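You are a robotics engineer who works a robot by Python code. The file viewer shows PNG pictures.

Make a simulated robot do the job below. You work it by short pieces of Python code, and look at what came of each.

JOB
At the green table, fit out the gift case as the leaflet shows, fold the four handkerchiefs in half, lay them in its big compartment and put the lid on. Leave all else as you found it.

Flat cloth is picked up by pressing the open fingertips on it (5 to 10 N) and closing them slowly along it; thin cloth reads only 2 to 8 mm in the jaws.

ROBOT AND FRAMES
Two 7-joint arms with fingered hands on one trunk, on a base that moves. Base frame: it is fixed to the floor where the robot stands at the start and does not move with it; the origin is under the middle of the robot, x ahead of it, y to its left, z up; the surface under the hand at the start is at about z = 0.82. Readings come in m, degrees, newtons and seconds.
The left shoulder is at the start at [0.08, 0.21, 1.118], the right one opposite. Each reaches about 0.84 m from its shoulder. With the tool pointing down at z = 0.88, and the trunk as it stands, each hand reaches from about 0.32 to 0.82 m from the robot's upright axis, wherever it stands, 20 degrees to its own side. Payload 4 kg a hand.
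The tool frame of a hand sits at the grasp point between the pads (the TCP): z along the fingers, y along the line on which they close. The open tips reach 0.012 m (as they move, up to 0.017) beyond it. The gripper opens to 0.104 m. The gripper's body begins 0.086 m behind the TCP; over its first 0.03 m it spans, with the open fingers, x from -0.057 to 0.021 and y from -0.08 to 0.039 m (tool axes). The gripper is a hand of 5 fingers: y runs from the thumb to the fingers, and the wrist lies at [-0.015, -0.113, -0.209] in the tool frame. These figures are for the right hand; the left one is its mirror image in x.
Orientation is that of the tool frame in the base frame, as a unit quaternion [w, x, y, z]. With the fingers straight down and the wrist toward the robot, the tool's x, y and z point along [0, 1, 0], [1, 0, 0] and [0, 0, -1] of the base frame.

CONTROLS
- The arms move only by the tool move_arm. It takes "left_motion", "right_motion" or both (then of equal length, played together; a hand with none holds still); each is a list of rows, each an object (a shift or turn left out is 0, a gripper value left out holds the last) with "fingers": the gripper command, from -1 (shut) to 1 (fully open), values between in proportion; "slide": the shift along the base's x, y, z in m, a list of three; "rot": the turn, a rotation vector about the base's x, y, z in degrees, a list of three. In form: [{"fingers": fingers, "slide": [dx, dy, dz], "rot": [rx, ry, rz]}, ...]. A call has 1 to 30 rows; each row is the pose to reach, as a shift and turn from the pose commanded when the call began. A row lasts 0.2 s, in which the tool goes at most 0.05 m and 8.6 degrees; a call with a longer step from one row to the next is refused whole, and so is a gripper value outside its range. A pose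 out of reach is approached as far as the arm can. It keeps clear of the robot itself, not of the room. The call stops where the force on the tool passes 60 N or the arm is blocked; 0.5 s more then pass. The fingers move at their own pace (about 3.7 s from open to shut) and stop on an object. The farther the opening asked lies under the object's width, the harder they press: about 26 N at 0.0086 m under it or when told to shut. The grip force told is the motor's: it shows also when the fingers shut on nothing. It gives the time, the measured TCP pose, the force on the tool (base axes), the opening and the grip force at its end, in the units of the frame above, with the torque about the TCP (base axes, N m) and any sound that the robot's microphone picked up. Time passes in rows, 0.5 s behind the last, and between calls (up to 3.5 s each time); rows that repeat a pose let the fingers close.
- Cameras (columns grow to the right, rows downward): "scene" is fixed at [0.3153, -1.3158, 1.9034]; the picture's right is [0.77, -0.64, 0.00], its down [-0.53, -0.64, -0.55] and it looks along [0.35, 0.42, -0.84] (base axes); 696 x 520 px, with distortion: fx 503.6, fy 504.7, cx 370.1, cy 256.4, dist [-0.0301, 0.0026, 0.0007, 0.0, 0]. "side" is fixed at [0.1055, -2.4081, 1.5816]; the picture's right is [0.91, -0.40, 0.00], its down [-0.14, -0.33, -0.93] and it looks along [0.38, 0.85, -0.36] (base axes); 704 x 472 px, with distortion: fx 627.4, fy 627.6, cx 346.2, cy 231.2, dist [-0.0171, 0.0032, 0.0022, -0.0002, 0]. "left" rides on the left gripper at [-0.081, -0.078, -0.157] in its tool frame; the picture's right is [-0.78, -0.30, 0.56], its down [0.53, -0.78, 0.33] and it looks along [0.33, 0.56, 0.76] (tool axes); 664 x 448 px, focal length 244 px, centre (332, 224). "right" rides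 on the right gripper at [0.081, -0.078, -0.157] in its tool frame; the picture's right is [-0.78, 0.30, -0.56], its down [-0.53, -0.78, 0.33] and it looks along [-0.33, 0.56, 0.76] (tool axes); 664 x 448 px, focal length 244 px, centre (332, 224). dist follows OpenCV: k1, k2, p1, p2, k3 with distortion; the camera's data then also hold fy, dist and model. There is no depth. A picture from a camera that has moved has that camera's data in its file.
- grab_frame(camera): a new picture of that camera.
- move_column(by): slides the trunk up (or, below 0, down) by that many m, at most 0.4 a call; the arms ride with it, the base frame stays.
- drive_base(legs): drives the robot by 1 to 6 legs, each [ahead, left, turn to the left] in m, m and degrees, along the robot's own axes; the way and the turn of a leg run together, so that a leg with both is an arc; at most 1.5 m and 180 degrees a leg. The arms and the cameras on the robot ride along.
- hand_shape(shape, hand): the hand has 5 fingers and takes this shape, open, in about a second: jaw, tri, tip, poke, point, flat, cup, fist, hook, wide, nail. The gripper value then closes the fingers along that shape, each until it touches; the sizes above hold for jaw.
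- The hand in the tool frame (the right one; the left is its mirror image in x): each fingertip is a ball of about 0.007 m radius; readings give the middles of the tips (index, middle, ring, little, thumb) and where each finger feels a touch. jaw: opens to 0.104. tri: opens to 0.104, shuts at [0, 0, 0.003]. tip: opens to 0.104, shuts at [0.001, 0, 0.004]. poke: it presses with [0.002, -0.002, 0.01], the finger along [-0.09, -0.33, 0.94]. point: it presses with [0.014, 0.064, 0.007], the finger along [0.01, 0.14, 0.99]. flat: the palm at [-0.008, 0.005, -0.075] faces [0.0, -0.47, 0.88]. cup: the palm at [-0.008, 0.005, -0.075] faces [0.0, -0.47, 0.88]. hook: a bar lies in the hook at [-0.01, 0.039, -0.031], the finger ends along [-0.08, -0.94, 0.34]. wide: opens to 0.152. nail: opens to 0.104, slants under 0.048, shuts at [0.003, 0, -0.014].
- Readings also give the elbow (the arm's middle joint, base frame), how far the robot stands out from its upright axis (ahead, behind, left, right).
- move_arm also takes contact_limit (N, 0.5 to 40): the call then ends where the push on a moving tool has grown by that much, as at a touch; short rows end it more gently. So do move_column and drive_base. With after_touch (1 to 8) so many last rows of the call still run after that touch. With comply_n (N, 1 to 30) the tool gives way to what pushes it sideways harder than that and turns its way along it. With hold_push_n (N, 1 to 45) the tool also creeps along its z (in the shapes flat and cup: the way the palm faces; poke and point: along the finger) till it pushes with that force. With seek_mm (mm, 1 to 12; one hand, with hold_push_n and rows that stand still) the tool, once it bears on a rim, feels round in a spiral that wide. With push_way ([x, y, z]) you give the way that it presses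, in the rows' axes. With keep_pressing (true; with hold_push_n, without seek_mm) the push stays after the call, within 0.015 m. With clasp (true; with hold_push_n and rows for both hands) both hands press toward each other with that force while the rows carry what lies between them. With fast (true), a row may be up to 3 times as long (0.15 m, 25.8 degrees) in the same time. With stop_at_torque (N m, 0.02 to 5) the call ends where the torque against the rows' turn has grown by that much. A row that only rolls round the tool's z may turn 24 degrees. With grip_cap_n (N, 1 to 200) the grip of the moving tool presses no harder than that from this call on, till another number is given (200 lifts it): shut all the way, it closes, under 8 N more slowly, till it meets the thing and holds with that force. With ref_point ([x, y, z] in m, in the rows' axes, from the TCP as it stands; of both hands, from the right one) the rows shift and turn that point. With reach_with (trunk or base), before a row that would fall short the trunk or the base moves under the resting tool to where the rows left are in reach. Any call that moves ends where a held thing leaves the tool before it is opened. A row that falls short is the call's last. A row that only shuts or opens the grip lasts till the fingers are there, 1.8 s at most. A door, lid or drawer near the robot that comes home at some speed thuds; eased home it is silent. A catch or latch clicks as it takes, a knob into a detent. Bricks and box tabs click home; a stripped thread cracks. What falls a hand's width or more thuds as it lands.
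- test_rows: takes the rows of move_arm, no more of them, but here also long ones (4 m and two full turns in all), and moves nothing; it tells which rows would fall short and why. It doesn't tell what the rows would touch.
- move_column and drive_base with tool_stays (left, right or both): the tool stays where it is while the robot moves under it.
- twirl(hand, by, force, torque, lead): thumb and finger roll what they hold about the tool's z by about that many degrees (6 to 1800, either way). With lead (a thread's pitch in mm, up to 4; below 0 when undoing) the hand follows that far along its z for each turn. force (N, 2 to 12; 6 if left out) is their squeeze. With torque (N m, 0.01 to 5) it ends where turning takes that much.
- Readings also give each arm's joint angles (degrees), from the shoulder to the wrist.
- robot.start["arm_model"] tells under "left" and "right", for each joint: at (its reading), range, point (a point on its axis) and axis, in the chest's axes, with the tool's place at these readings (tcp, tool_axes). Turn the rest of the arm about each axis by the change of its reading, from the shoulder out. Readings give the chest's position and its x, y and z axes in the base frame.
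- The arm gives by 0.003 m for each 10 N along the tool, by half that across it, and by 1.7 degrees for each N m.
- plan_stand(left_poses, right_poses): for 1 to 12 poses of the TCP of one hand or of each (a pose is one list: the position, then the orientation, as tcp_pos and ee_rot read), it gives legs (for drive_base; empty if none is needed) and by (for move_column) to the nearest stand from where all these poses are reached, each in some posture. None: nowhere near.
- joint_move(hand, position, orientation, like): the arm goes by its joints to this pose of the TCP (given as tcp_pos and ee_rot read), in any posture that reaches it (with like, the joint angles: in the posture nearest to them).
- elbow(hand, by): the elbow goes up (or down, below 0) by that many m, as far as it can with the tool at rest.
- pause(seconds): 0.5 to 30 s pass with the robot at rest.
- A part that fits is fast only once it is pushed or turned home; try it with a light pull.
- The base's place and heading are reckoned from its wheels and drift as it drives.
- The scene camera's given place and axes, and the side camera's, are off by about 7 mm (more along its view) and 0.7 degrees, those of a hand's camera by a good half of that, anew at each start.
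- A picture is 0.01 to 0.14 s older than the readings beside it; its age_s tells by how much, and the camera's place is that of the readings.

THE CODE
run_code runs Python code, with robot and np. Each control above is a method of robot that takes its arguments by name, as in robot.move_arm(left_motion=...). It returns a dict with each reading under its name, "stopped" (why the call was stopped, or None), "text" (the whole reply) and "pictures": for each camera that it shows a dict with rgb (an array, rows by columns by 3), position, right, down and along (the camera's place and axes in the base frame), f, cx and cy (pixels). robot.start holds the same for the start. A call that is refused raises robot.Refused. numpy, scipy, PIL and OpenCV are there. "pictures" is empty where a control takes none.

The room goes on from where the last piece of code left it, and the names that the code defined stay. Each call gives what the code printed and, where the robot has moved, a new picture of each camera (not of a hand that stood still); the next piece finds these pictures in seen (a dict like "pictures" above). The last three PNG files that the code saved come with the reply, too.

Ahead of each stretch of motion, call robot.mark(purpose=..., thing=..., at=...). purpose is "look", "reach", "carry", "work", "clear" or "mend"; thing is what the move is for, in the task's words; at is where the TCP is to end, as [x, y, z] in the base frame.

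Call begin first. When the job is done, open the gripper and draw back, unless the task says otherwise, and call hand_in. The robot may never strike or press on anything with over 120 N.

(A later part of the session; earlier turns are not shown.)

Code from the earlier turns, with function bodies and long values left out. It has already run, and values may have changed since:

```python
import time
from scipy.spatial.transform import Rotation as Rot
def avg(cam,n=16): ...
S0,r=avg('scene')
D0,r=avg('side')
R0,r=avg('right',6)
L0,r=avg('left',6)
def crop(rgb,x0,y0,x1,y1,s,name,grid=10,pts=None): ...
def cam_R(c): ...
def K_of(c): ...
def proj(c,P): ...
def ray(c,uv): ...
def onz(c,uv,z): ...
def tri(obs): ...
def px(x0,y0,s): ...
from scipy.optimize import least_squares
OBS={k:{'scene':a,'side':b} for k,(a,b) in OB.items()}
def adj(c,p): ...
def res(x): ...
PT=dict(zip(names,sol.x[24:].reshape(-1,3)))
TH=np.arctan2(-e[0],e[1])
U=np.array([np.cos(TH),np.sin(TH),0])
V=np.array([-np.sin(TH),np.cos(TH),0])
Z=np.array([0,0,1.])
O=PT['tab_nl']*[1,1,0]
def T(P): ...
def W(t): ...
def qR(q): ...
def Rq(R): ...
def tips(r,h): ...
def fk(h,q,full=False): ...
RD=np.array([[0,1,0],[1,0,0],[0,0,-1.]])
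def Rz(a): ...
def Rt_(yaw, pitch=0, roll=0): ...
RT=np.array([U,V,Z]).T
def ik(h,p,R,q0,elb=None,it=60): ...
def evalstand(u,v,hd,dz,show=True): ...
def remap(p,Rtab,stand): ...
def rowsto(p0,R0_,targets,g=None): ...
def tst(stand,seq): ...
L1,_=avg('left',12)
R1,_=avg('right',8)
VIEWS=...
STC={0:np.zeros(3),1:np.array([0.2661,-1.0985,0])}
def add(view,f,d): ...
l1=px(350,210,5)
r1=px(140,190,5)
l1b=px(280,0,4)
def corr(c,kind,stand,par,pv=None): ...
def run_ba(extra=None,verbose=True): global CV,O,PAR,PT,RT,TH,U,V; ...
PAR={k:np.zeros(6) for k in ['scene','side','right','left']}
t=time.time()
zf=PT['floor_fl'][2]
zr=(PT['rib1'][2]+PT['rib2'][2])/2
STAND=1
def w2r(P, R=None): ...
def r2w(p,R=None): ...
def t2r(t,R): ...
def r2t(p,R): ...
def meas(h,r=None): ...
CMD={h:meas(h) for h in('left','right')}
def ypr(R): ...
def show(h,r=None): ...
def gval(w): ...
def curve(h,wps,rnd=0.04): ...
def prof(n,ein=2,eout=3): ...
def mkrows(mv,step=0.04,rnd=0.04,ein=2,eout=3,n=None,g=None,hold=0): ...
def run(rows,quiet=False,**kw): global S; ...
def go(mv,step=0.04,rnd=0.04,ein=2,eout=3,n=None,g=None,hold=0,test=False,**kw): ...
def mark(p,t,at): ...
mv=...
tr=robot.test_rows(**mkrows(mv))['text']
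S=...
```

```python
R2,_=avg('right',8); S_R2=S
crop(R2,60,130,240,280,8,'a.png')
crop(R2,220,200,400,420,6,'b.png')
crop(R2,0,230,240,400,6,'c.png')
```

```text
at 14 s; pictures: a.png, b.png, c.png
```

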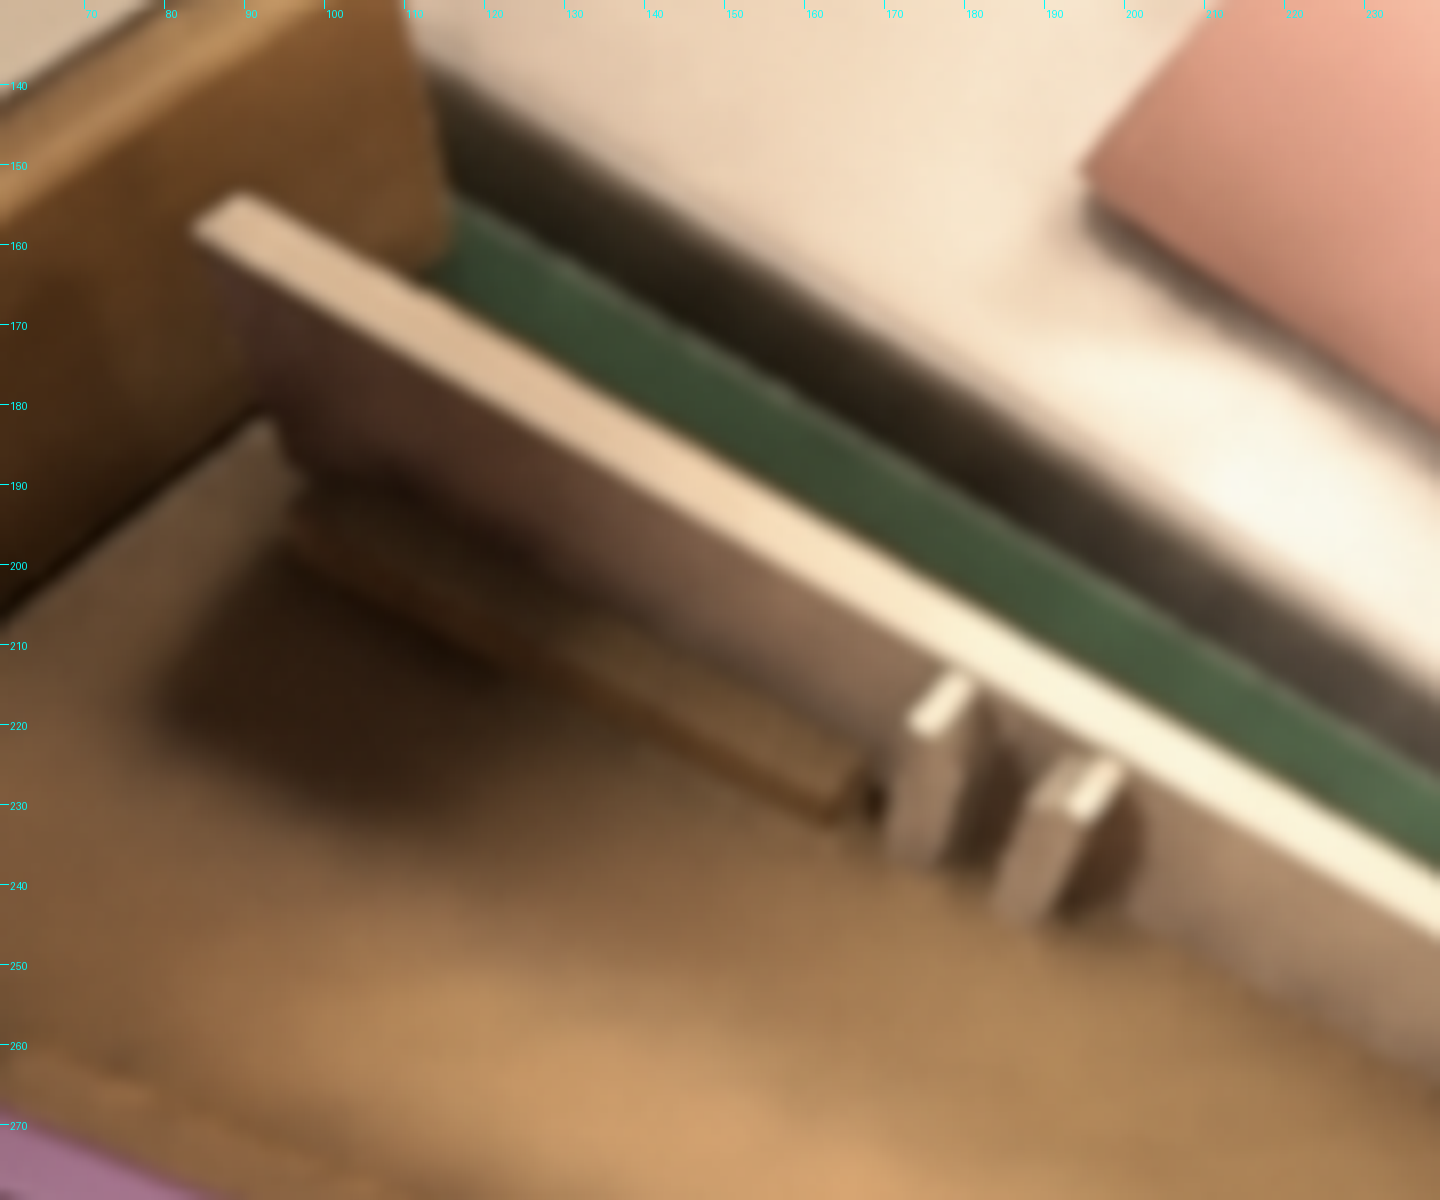

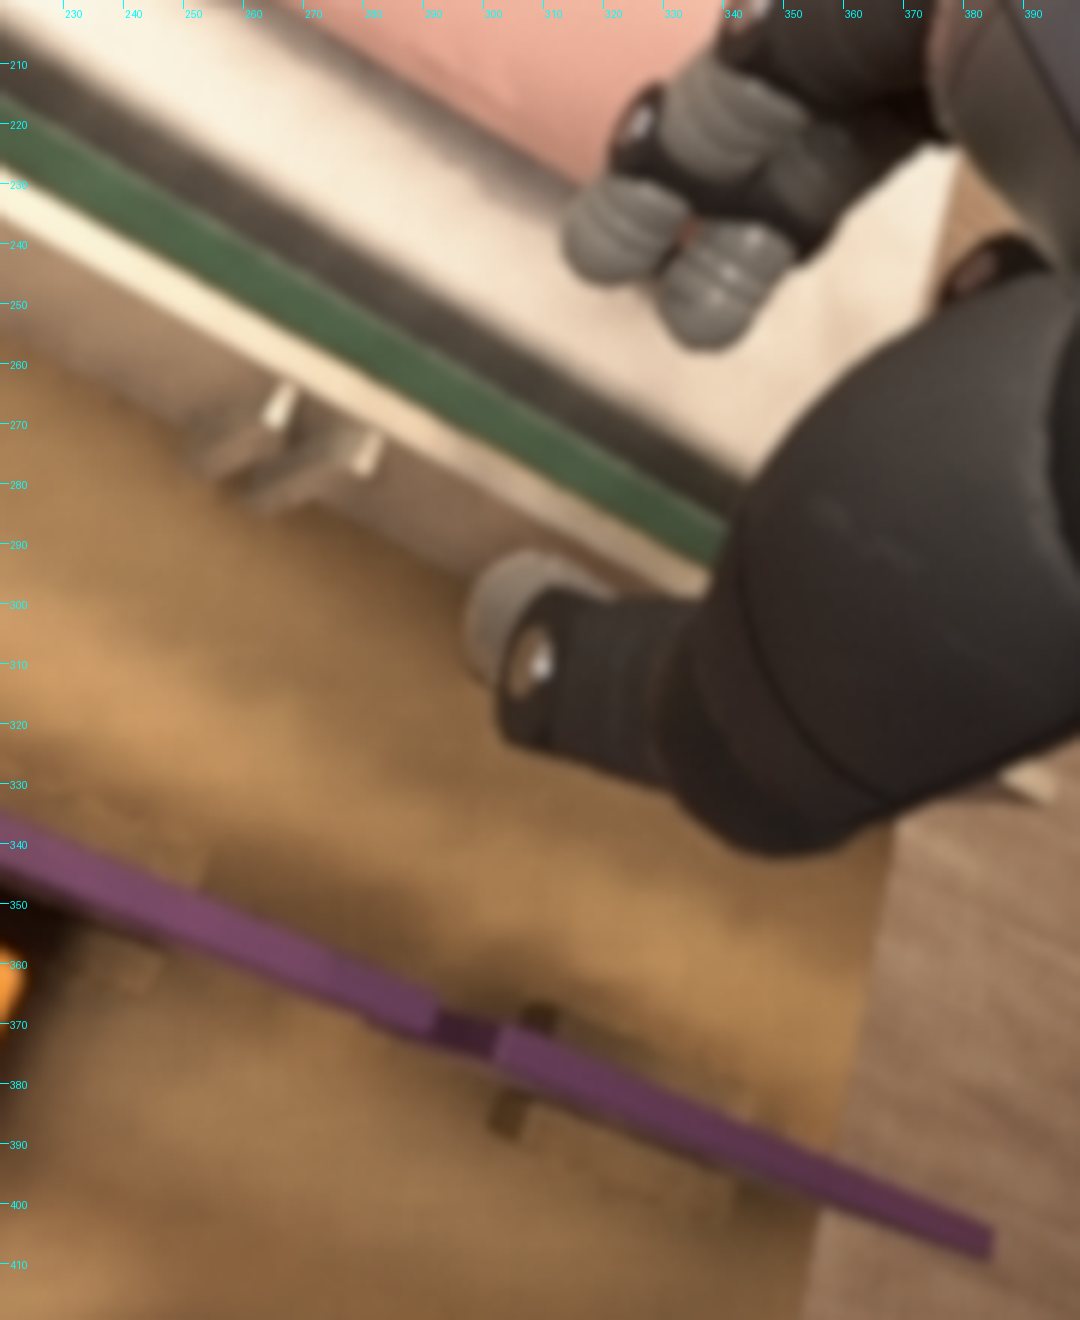

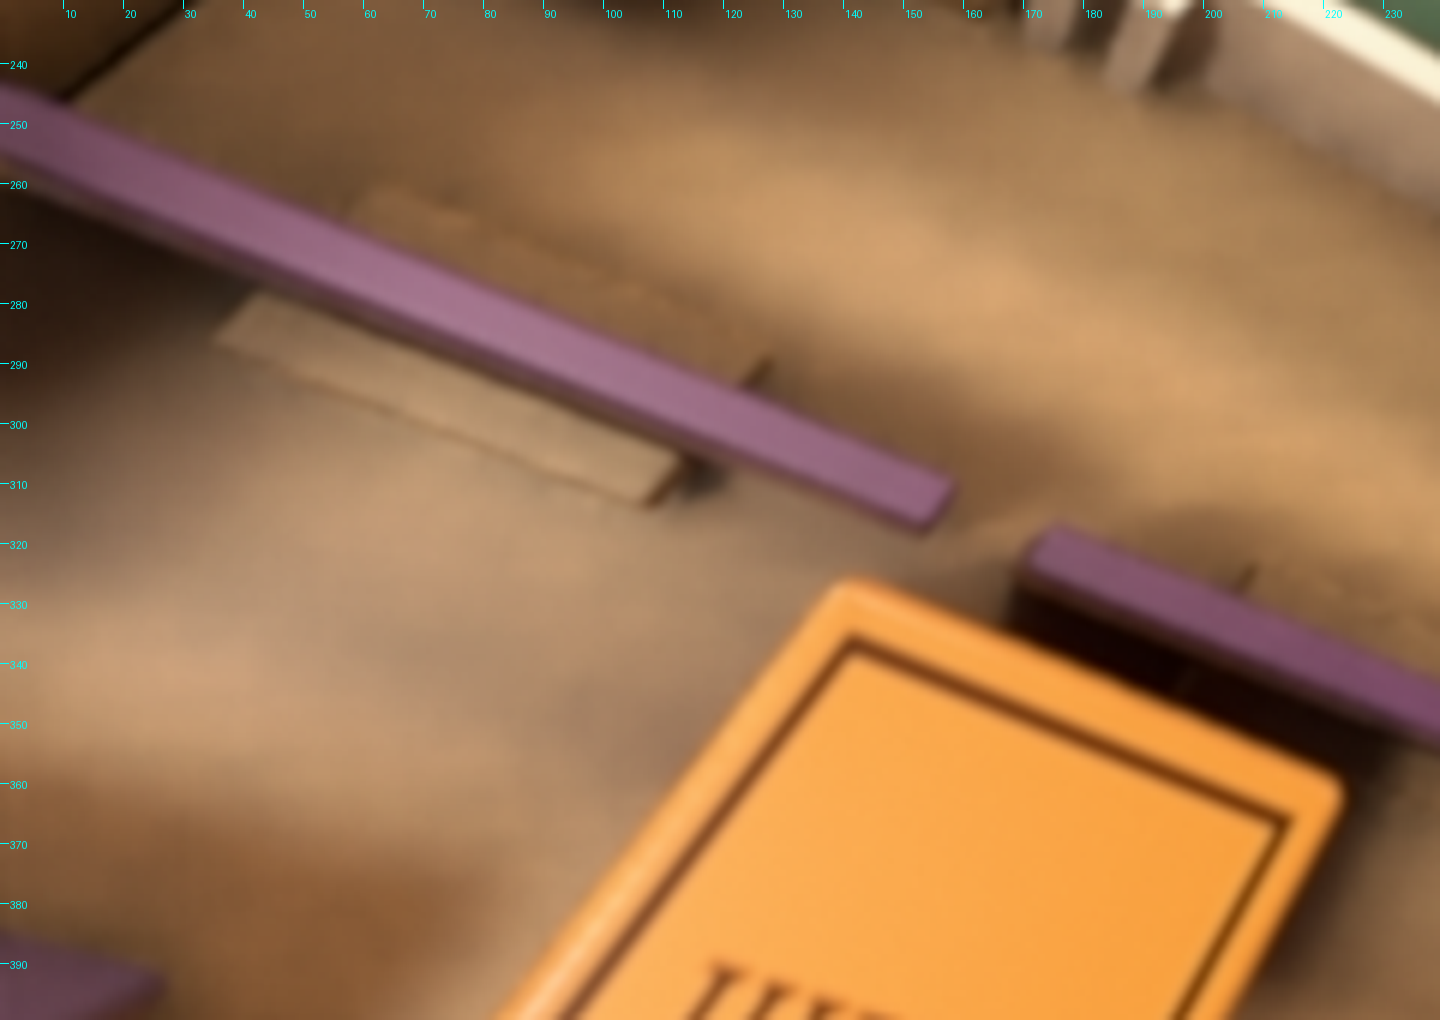

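```python
VIEWS['R2']=(R2,'right',1)
a2=px(60,130,8); b2=px(220,200,6); c2=px(0,230,6)
add('R2',a2,{'long_l':(216,210)})
add('R2',b2,{'long_r':(1052,792),'s2_r':(436,1020),'s3_l':(503,1042),'s3_r':(994,1243)})
add('R2',c2,{'o_fl':(843,570),'o_fr':(1350,790),'v_fr':(168,983)})
TIPOBS=[(R2,tips(S_R2,'right')[[0,1,4]],np.array([b2(611,235),b2(705,303),b2(522,606)]))]
def extra(par,cs,X):
    return np.concatenate([((proj(corr(c,'right',0,par),P)-uv)/0.7).ravel() for c,P,uv in TIPOBS])
print(extra(PAR,None,None)*.7)
run_ba(extra); print(extra(PAR,None,None)*.7)
for k in ['long_l','long_r','s1_l','s2_r','s3_l','s3_r','case_fr','case_nl','rib1','rib2']: print(k,T(PT[k]))
c=CV['R2']; zt=0.868
for n,p in {'l_near':a2(191,228),'l_far':a2(242,192),'mid_near':a2(1440,937),'mid_far':a2(1440,872),'near2':b2(700,598),'far2':b2(712,572),'s1r_far':c2(955,483),'s1r_near':c2(922,528),'s2l_far':c2(1058,522),'s2l_near':c2(1024,560)}.items(): print(n,T(onz(c,p,zt)))
for p in [a2(925,722),a2(1082,808),b2(275,418),b2(365,466)]: print(T(onz(c,p,zt-0.002)))
show('right')
```

```text
[2.5372 2.2778 3.0153 0.8986 4.988  4.3393]
TH 9.503011057649312 rms 1.3166667369412404
scene [-0.0059  0.0001  0.0034] [-0.6677  0.3307 -0.1055]
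side [ 0.0011 -0.0007  0.0048] [-0.1544  0.1143  0.1683]
right [0.0055 0.0011 0.0022] [0.2974 0.3076 0.0113]
left [ 0.0005  0.0031 -0.0025] [-0.3497  0.2319 -0.039 ]
stand 1 [0.0041 0.0013] 0.0949148576537154
scene 0.35 [('v_fr', np.float64(5.4))]
side 0.39 [('b_fr', np.float64(1.2)), ('v_fr', np.float64(4.8))]
right 0.16 []
left 0.15 []
L1 0.2 []
R1 0.68 [('v_fr', np.float64(6.9))]
R2 0.22 []
[-0.678   0.0425 -0.2531 -1.3469  1.3735  1.0036]
long_l [ 0.5333 -0.9686  0.8699]
long_r [ 0.5339 -1.2579  0.87  ]
s1_l [ 0.4694 -0.9706  0.8688]
s2_r [ 0.4678 -1.1592  0.8699]
s3_l [ 0.4684 -1.1693  0.8705]
s3_r [ 0.4685 -1.2588  0.87  ]
case_fr [ 0.2958 -0.8886  0.8977]
case_nl [ 0.022  -0.5852  0.8976]
rib1 [ 0.1167 -0.5956  0.8701]
rib2 [ 0.1295 -0.5959  0.8695]
l_near [ 0.5317 -0.9676  0.868 ]
l_far [ 0.5365 -0.9676  0.868 ]
mid_near [ 0.5316 -1.0796  0.868 ]
mid_far [ 0.5375 -1.0763  0.868 ]
near2 [ 0.5334 -1.1795  0.868 ]
far2 [ 0.5381 -1.1802  0.868 ]
s1r_far [ 0.4701 -1.058   0.868 ]
s1r_near [ 0.4653 -1.058   0.868 ]
s2l_far [ 0.4705 -1.0687  0.868 ]
s2l_near [ 0.4661 -1.068   0.868 ]
[ 0.5261 -1.0314  0.866 ]
[ 0.5262 -1.0462  0.866 ]
[ 0.5265 -1.107   0.866 ]
[ 0.5267 -1.1216  0.866 ]
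right tcp [ 0.5348 -1.1374  0.9049] yaw,aboutV,aboutU [0.25 0.16 0.01] cmd [ 0.5343 -1.1367  0.905 ] [-0.04  0.    0.  ] F [ 0.3 -0.6  1.2] M [0.14 0.38 0.03] w 0.0364 grip 0.1
at 14 s; pictures: none, as the robot has not moved
```

```python
del OBS['v_fr']['R2']
def extra(par,cs,X):
    return np.concatenate([((proj(corr(c,'right',0,par),P)-uv)/1.5).ravel() for c,P,uv in TIPOBS])
run_ba(extra); print(extra(PAR,None,None)*1.5)
for k in ['long_l','long_r','s1_l','s2_r','s3_l','s3_r','case_fr','case_nl','rib1','rib2','tab_nl']: print(k,T(PT[k]))
lc=T((PT['long_l']+PT['long_r'])/2); print(lc)
gp=(lc[0]-0.0003,lc[1]-0.023,lc[2]-0.012)
mark('reach','long divider',gp)
go({'right':[(gp,Rt_(0))]},step=0.02,g=gval(0.022))
run({'right_motion':[{'fingers':-1.0}]*2}); print(S['right_fingertips'])
```

```text
TH 9.493250984444977 rms 0.5301098284523473
scene [-0.0053  0.0012  0.0024] [-0.6972  0.3332 -0.1232]
side [0.0009 0.001  0.0049] [-0.1836  0.1054  0.1423]
right [0.0051 0.0011 0.0036] [0.2931 0.4089 0.0333]
left [ 0.0012  0.0023 -0.0018] [-0.3348  0.2273 -0.0188]
stand 1 [0.0036 0.001 ] 0.1251370381411641
scene 0.25 []
side 0.3 [('b_fr', np.float64(1.2))]
right 0.15 []
left 0.15 []
L1 0.19 []
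R1 0.3 []
R2 0.19 []
[-0.653   0.1623 -0.1286 -1.1718  1.383   1.6668]
long_l [ 0.533  -0.9683  0.8694]
long_r [ 0.5337 -1.2564  0.8697]
s1_l [ 0.469  -0.9694  0.8686]
s2_r [ 0.4678 -1.1579  0.8697]
s3_l [ 0.4684 -1.1679  0.8702]
s3_r [ 0.4685 -1.2573  0.8695]
case_fr [ 0.2955 -0.8876  0.8975]
case_nl [ 0.0219 -0.5845  0.8974]
rib1 [ 0.1165 -0.5948  0.8698]
rib2 [ 0.1294 -0.5952  0.8692]
tab_nl [0.     0.     0.8203]
[ 0.5333 -1.1123  0.8695]
right tcp [ 0.5326 -1.1361  0.858 ] yaw,aboutV,aboutU [0.29 0.16 0.01] cmd [ 0.533  -1.1353  0.8575] [-0.  0.  0.] F [ 2.8 -0.9  1.7] M [0.31 0.63 0.22] w 0.0196 grip 0.1
t 14.8 rows 4 stopped: None ["right joints allow a turn about the tool's z of: [80.0, -60.0]"]
right tcp [ 0.5335 -1.1357  0.8573] yaw,aboutV,aboutU [0.29 0.16 0.01] cmd [ 0.533  -1.1353  0.8575] [-0.  0.  0.] F [ 2.8 -0.3  3.1] M [ 0.01  0.36 -0.13] w 0.0 grip 25.7
t 16.1 rows 2 stopped: None ['right_touch: [[0.009, 0.0018, 0.0056], [-0.0106, 0.0025, 0.0033], -, -, [0.0004, -0.0029, 0.0021]]', "right joints allow a turn about the tool's z of: [80.0, -60.0]"]
[[0.0081, 0.0063, 0.0043], [-0.0112, 0.0067, 0.004], [-0.0245, -0.0067, -0.059], [-0.036, -0.0087, -0.0644], [-0.0003, -0.0073, 0.0021]]
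at 16 s; pictures: scene, right, side
```

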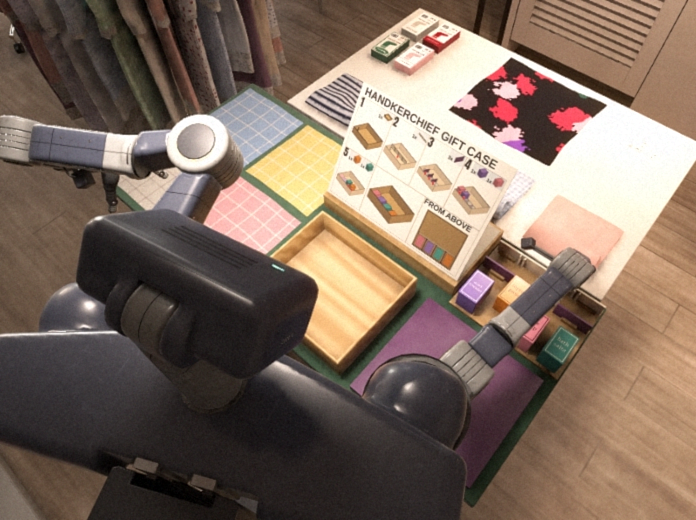

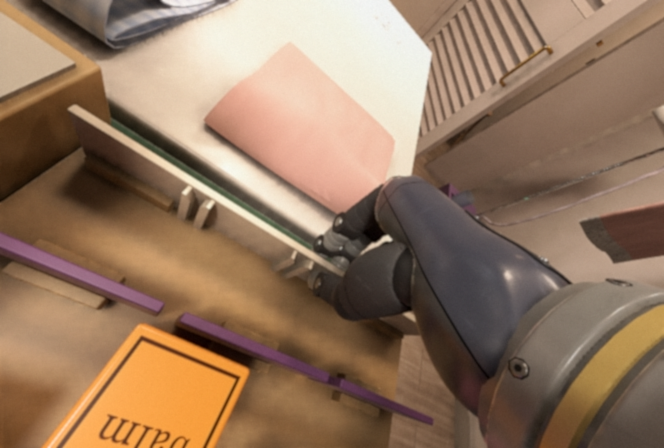

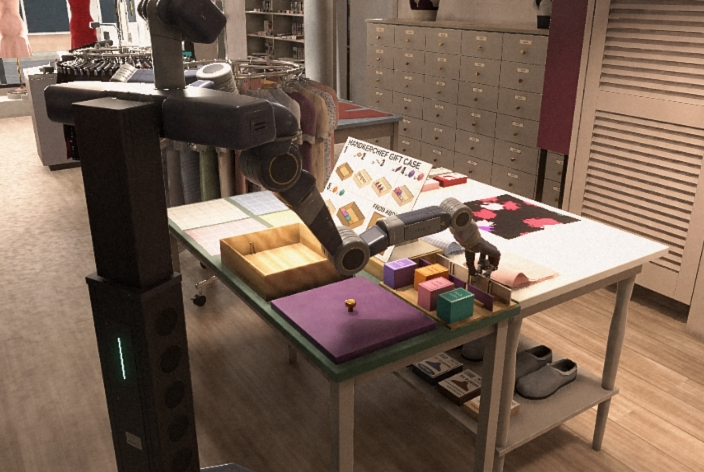

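```python
R3,_=avg('right',6); S_R3=S
cc=T(np.mean([PT['case_'+k] for k in('nl','nr','fl','fr')],0)); print(cc)
us=(T(PT['rib1'])[0]+T(PT['rib2'])[0])/2
tg=(us,cc[1]-0.023,0.945)
mv={'right':[((gp[0],gp[1],0.90),Rt_(0)),((0.52,-1.158,0.965),Rt_(0)),((0.24,-1.15,0.97),Rt_(0)),((us,cc[1]-0.04,0.97),Rt_(0)),(tg,Rt_(0))]}
rows=mkrows(mv,step=0.04,rnd=[0.02,0.04,0.07,0.03],ein=4,eout=4); tr=robot.test_rows(**rows)['text']; print(len(rows['right_motion']),tr)
if tr.startswith('every row'):
    mark('carry','long divider',tg); run(rows); print(S['right_fingertips'],S['right_joint angles'],S['right_elbow'])
```

```text
[ 0.1584 -0.7361  0.8974]
24 every row is in reach
right fingertips at the last pose, as now bent (base frame): [[0.582, -0.831, 0.94], [0.586, -0.85, 0.941], [0.575, -0.866, 1.004], [0.575, -0.877, 1.01], [0.571, -0.842, 0.943]]
right tcp [ 0.1228 -0.7599  0.9451] yaw,aboutV,aboutU [ 0.29  0.09 -0.07] cmd [ 0.1229 -0.7591  0.945 ] [-0.  0.  0.] F [ 1.2 -0.9  1.5] M [0.15 0.43 0.3 ] w 0.0 grip 25.9
t 21.9 rows 24 stopped: None ['right_touch: [[0.0073, 0.0027, 0.0042], [-0.0097, 0.0019, 0.003], -, -, [-0.0004, -0.0015, 0.0028]]', "right joints allow a turn about the tool's z of: [140.0, -270.0]"]
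[[0.0066, 0.0075, 0.0045], [-0.0103, 0.0066, 0.0037], [-0.0247, -0.0038, -0.0655], [-0.0375, -0.0058, -0.0712], [-0.0003, -0.0073, 0.0021]] [-43.8, 24.3, -10.1, 98.8, -34.8, -111.1, 63.4] [0.475, -1.118, 0.977]
at 22 s; pictures: scene, right, side
```

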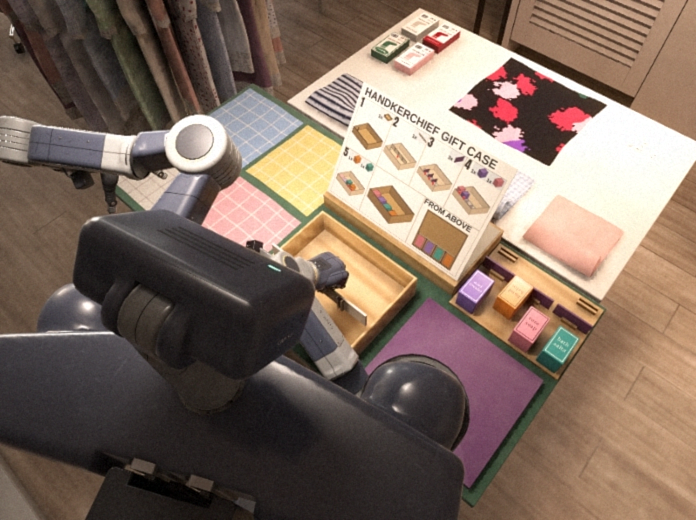

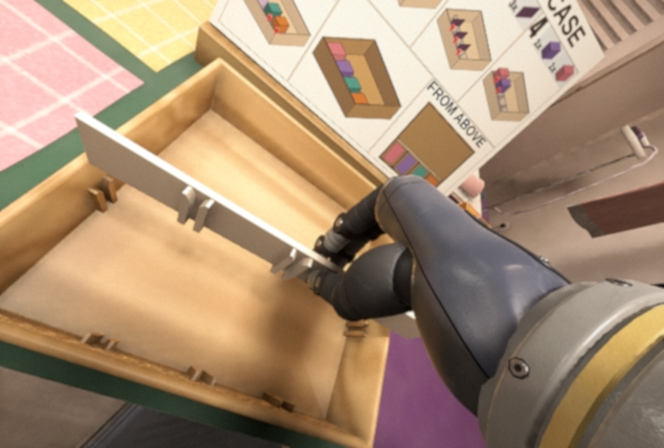

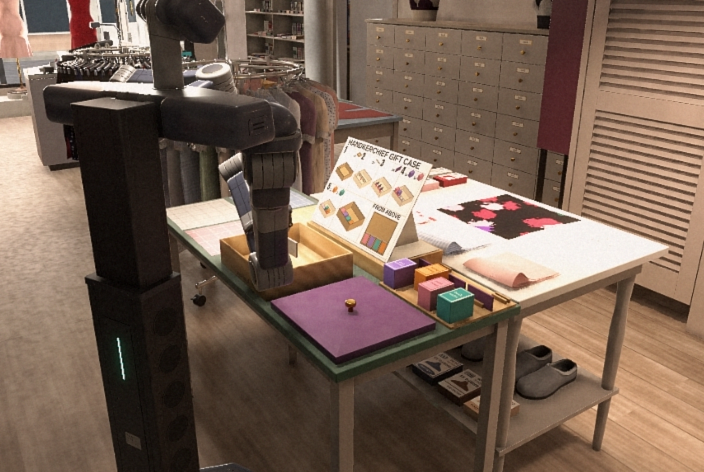

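```python
R4,_=avg('right',10); S_R4=S; D4,_=avg('side',8); S4,_=avg('scene',8)
crop(R4,50,45,250,245,7,'a.png')
crop(R4,250,230,440,448,6,'b.png')
crop(R4,0,280,240,420,6,'c.png')
```

```text
at 22 s; pictures: a.png, b.png, c.png
```

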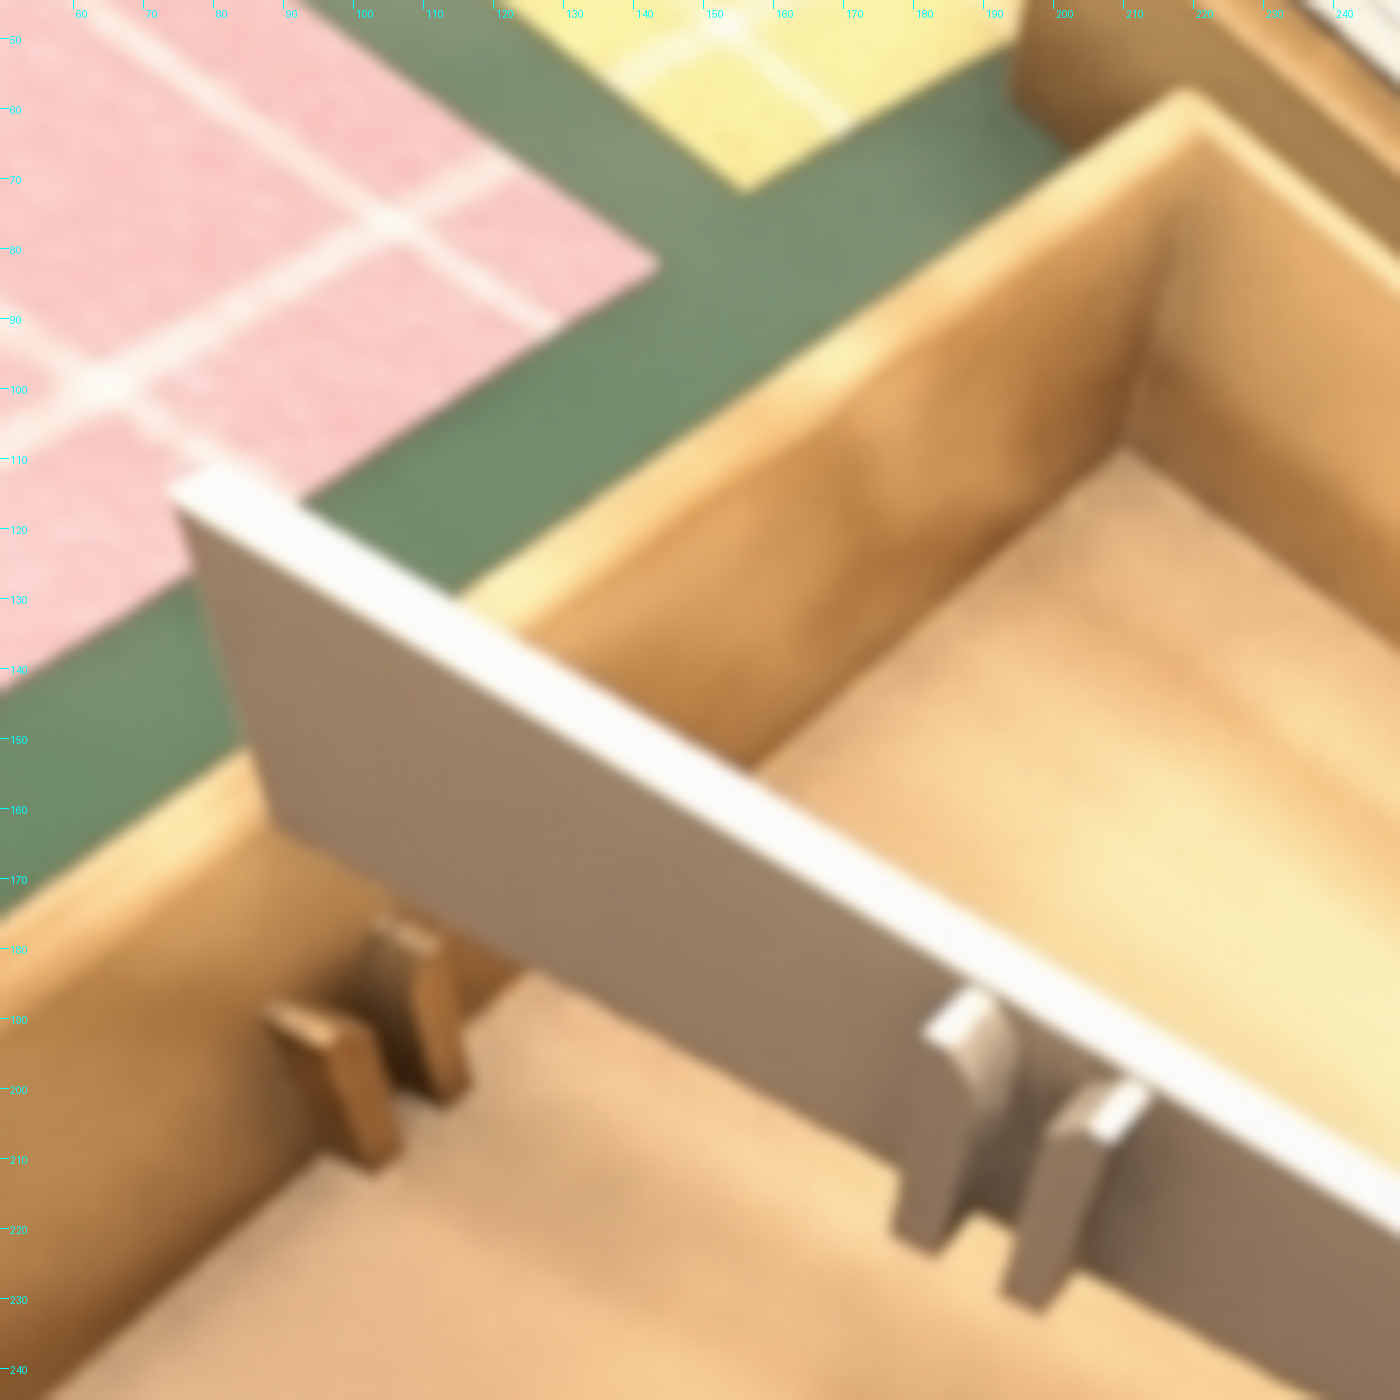

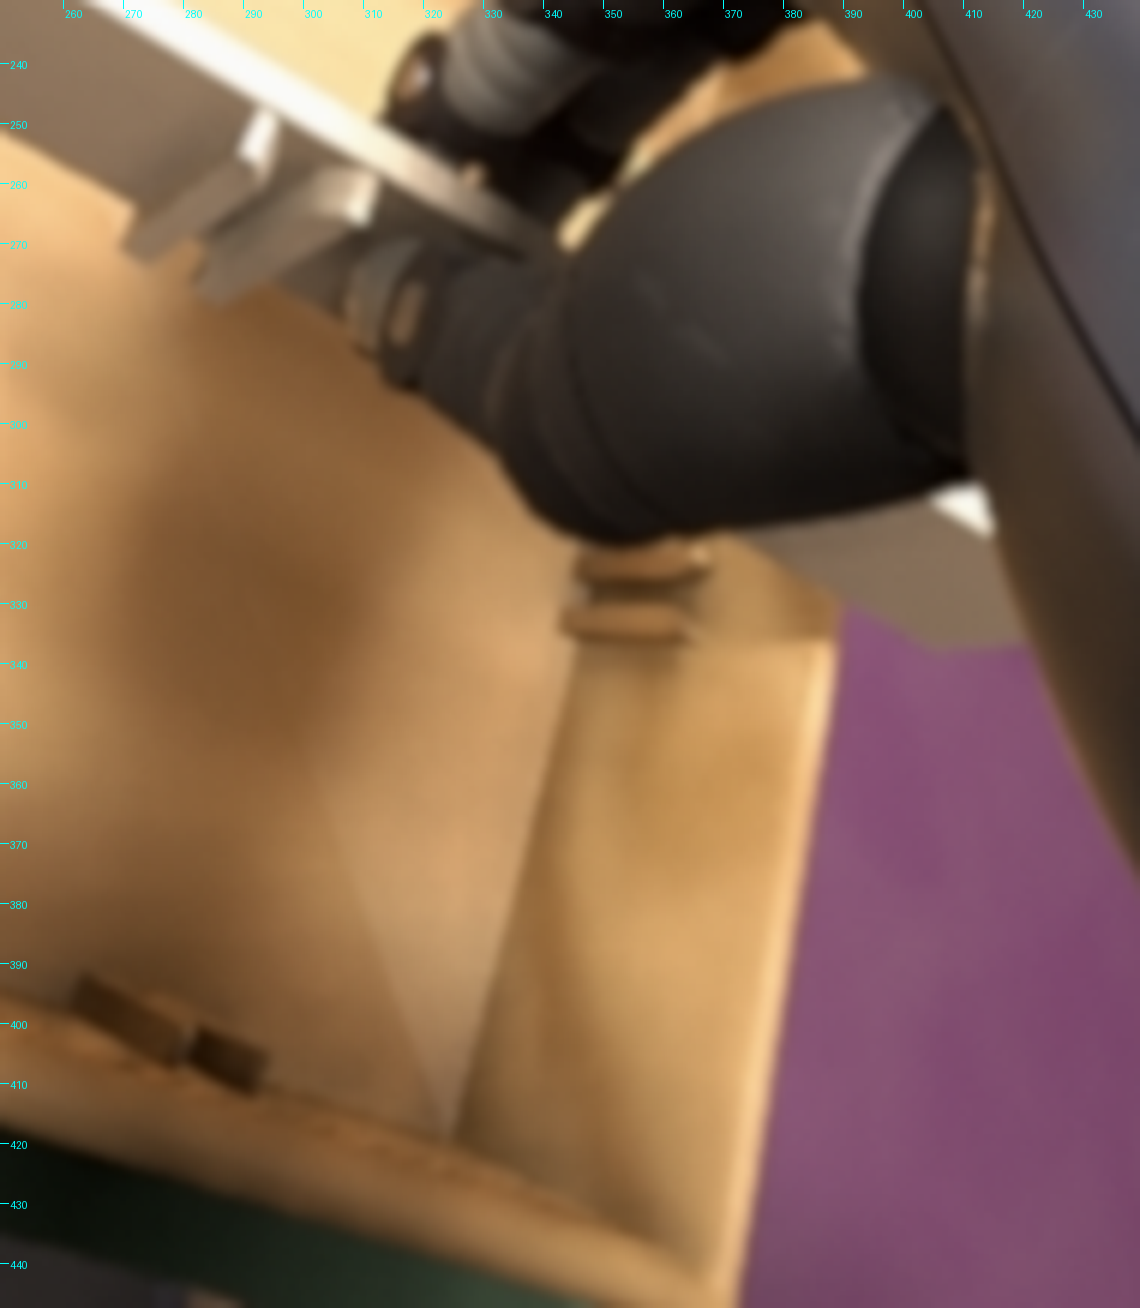

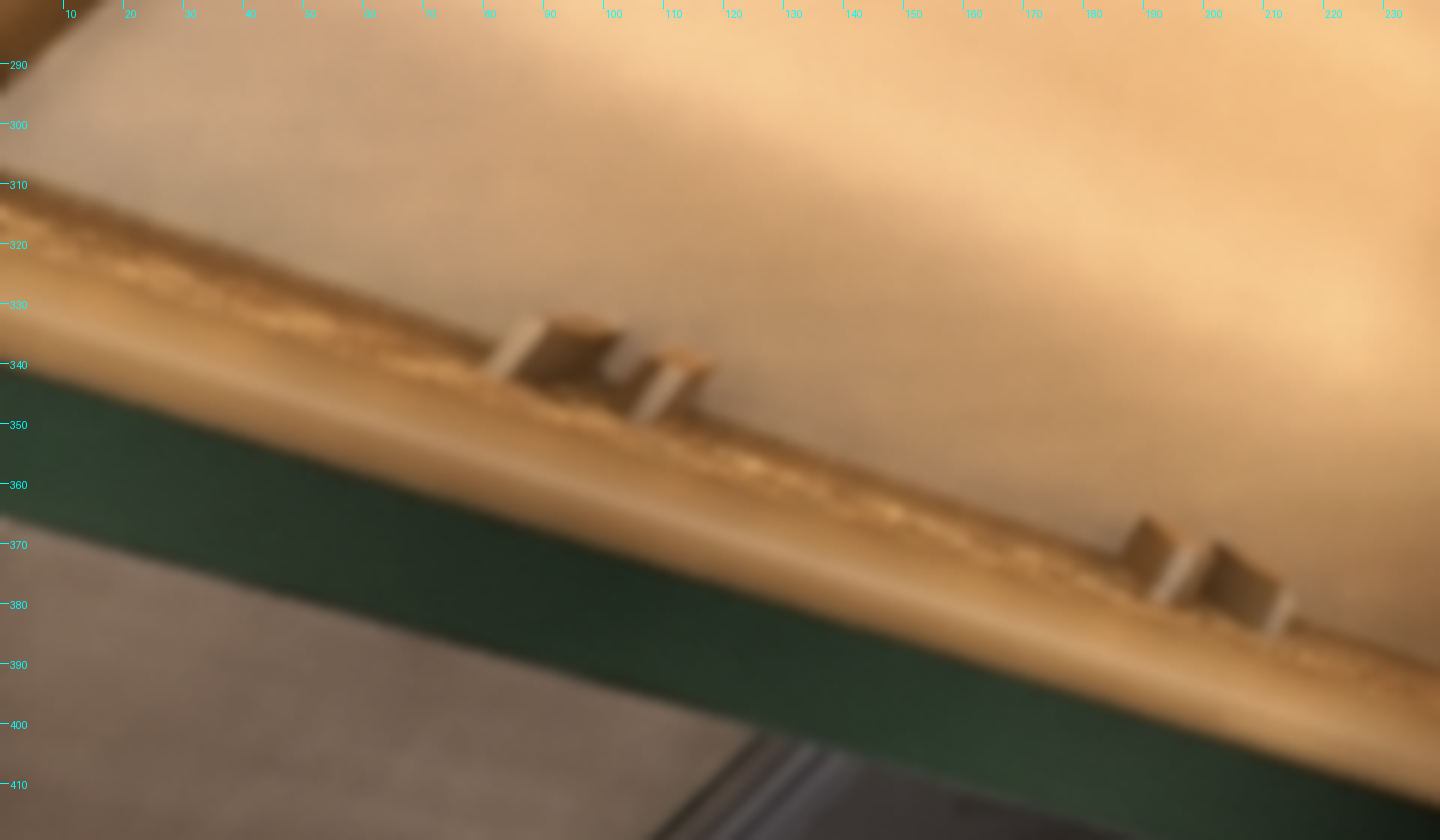

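```python
crop(S4,235,200,425,380,7,'a.png')
crop(D4,215,200,365,310,8,'b.png')
crop(R3,50,85,250,245,7,'c.png')
```

```text
at 22 s; pictures: a.png, b.png, c.png
```

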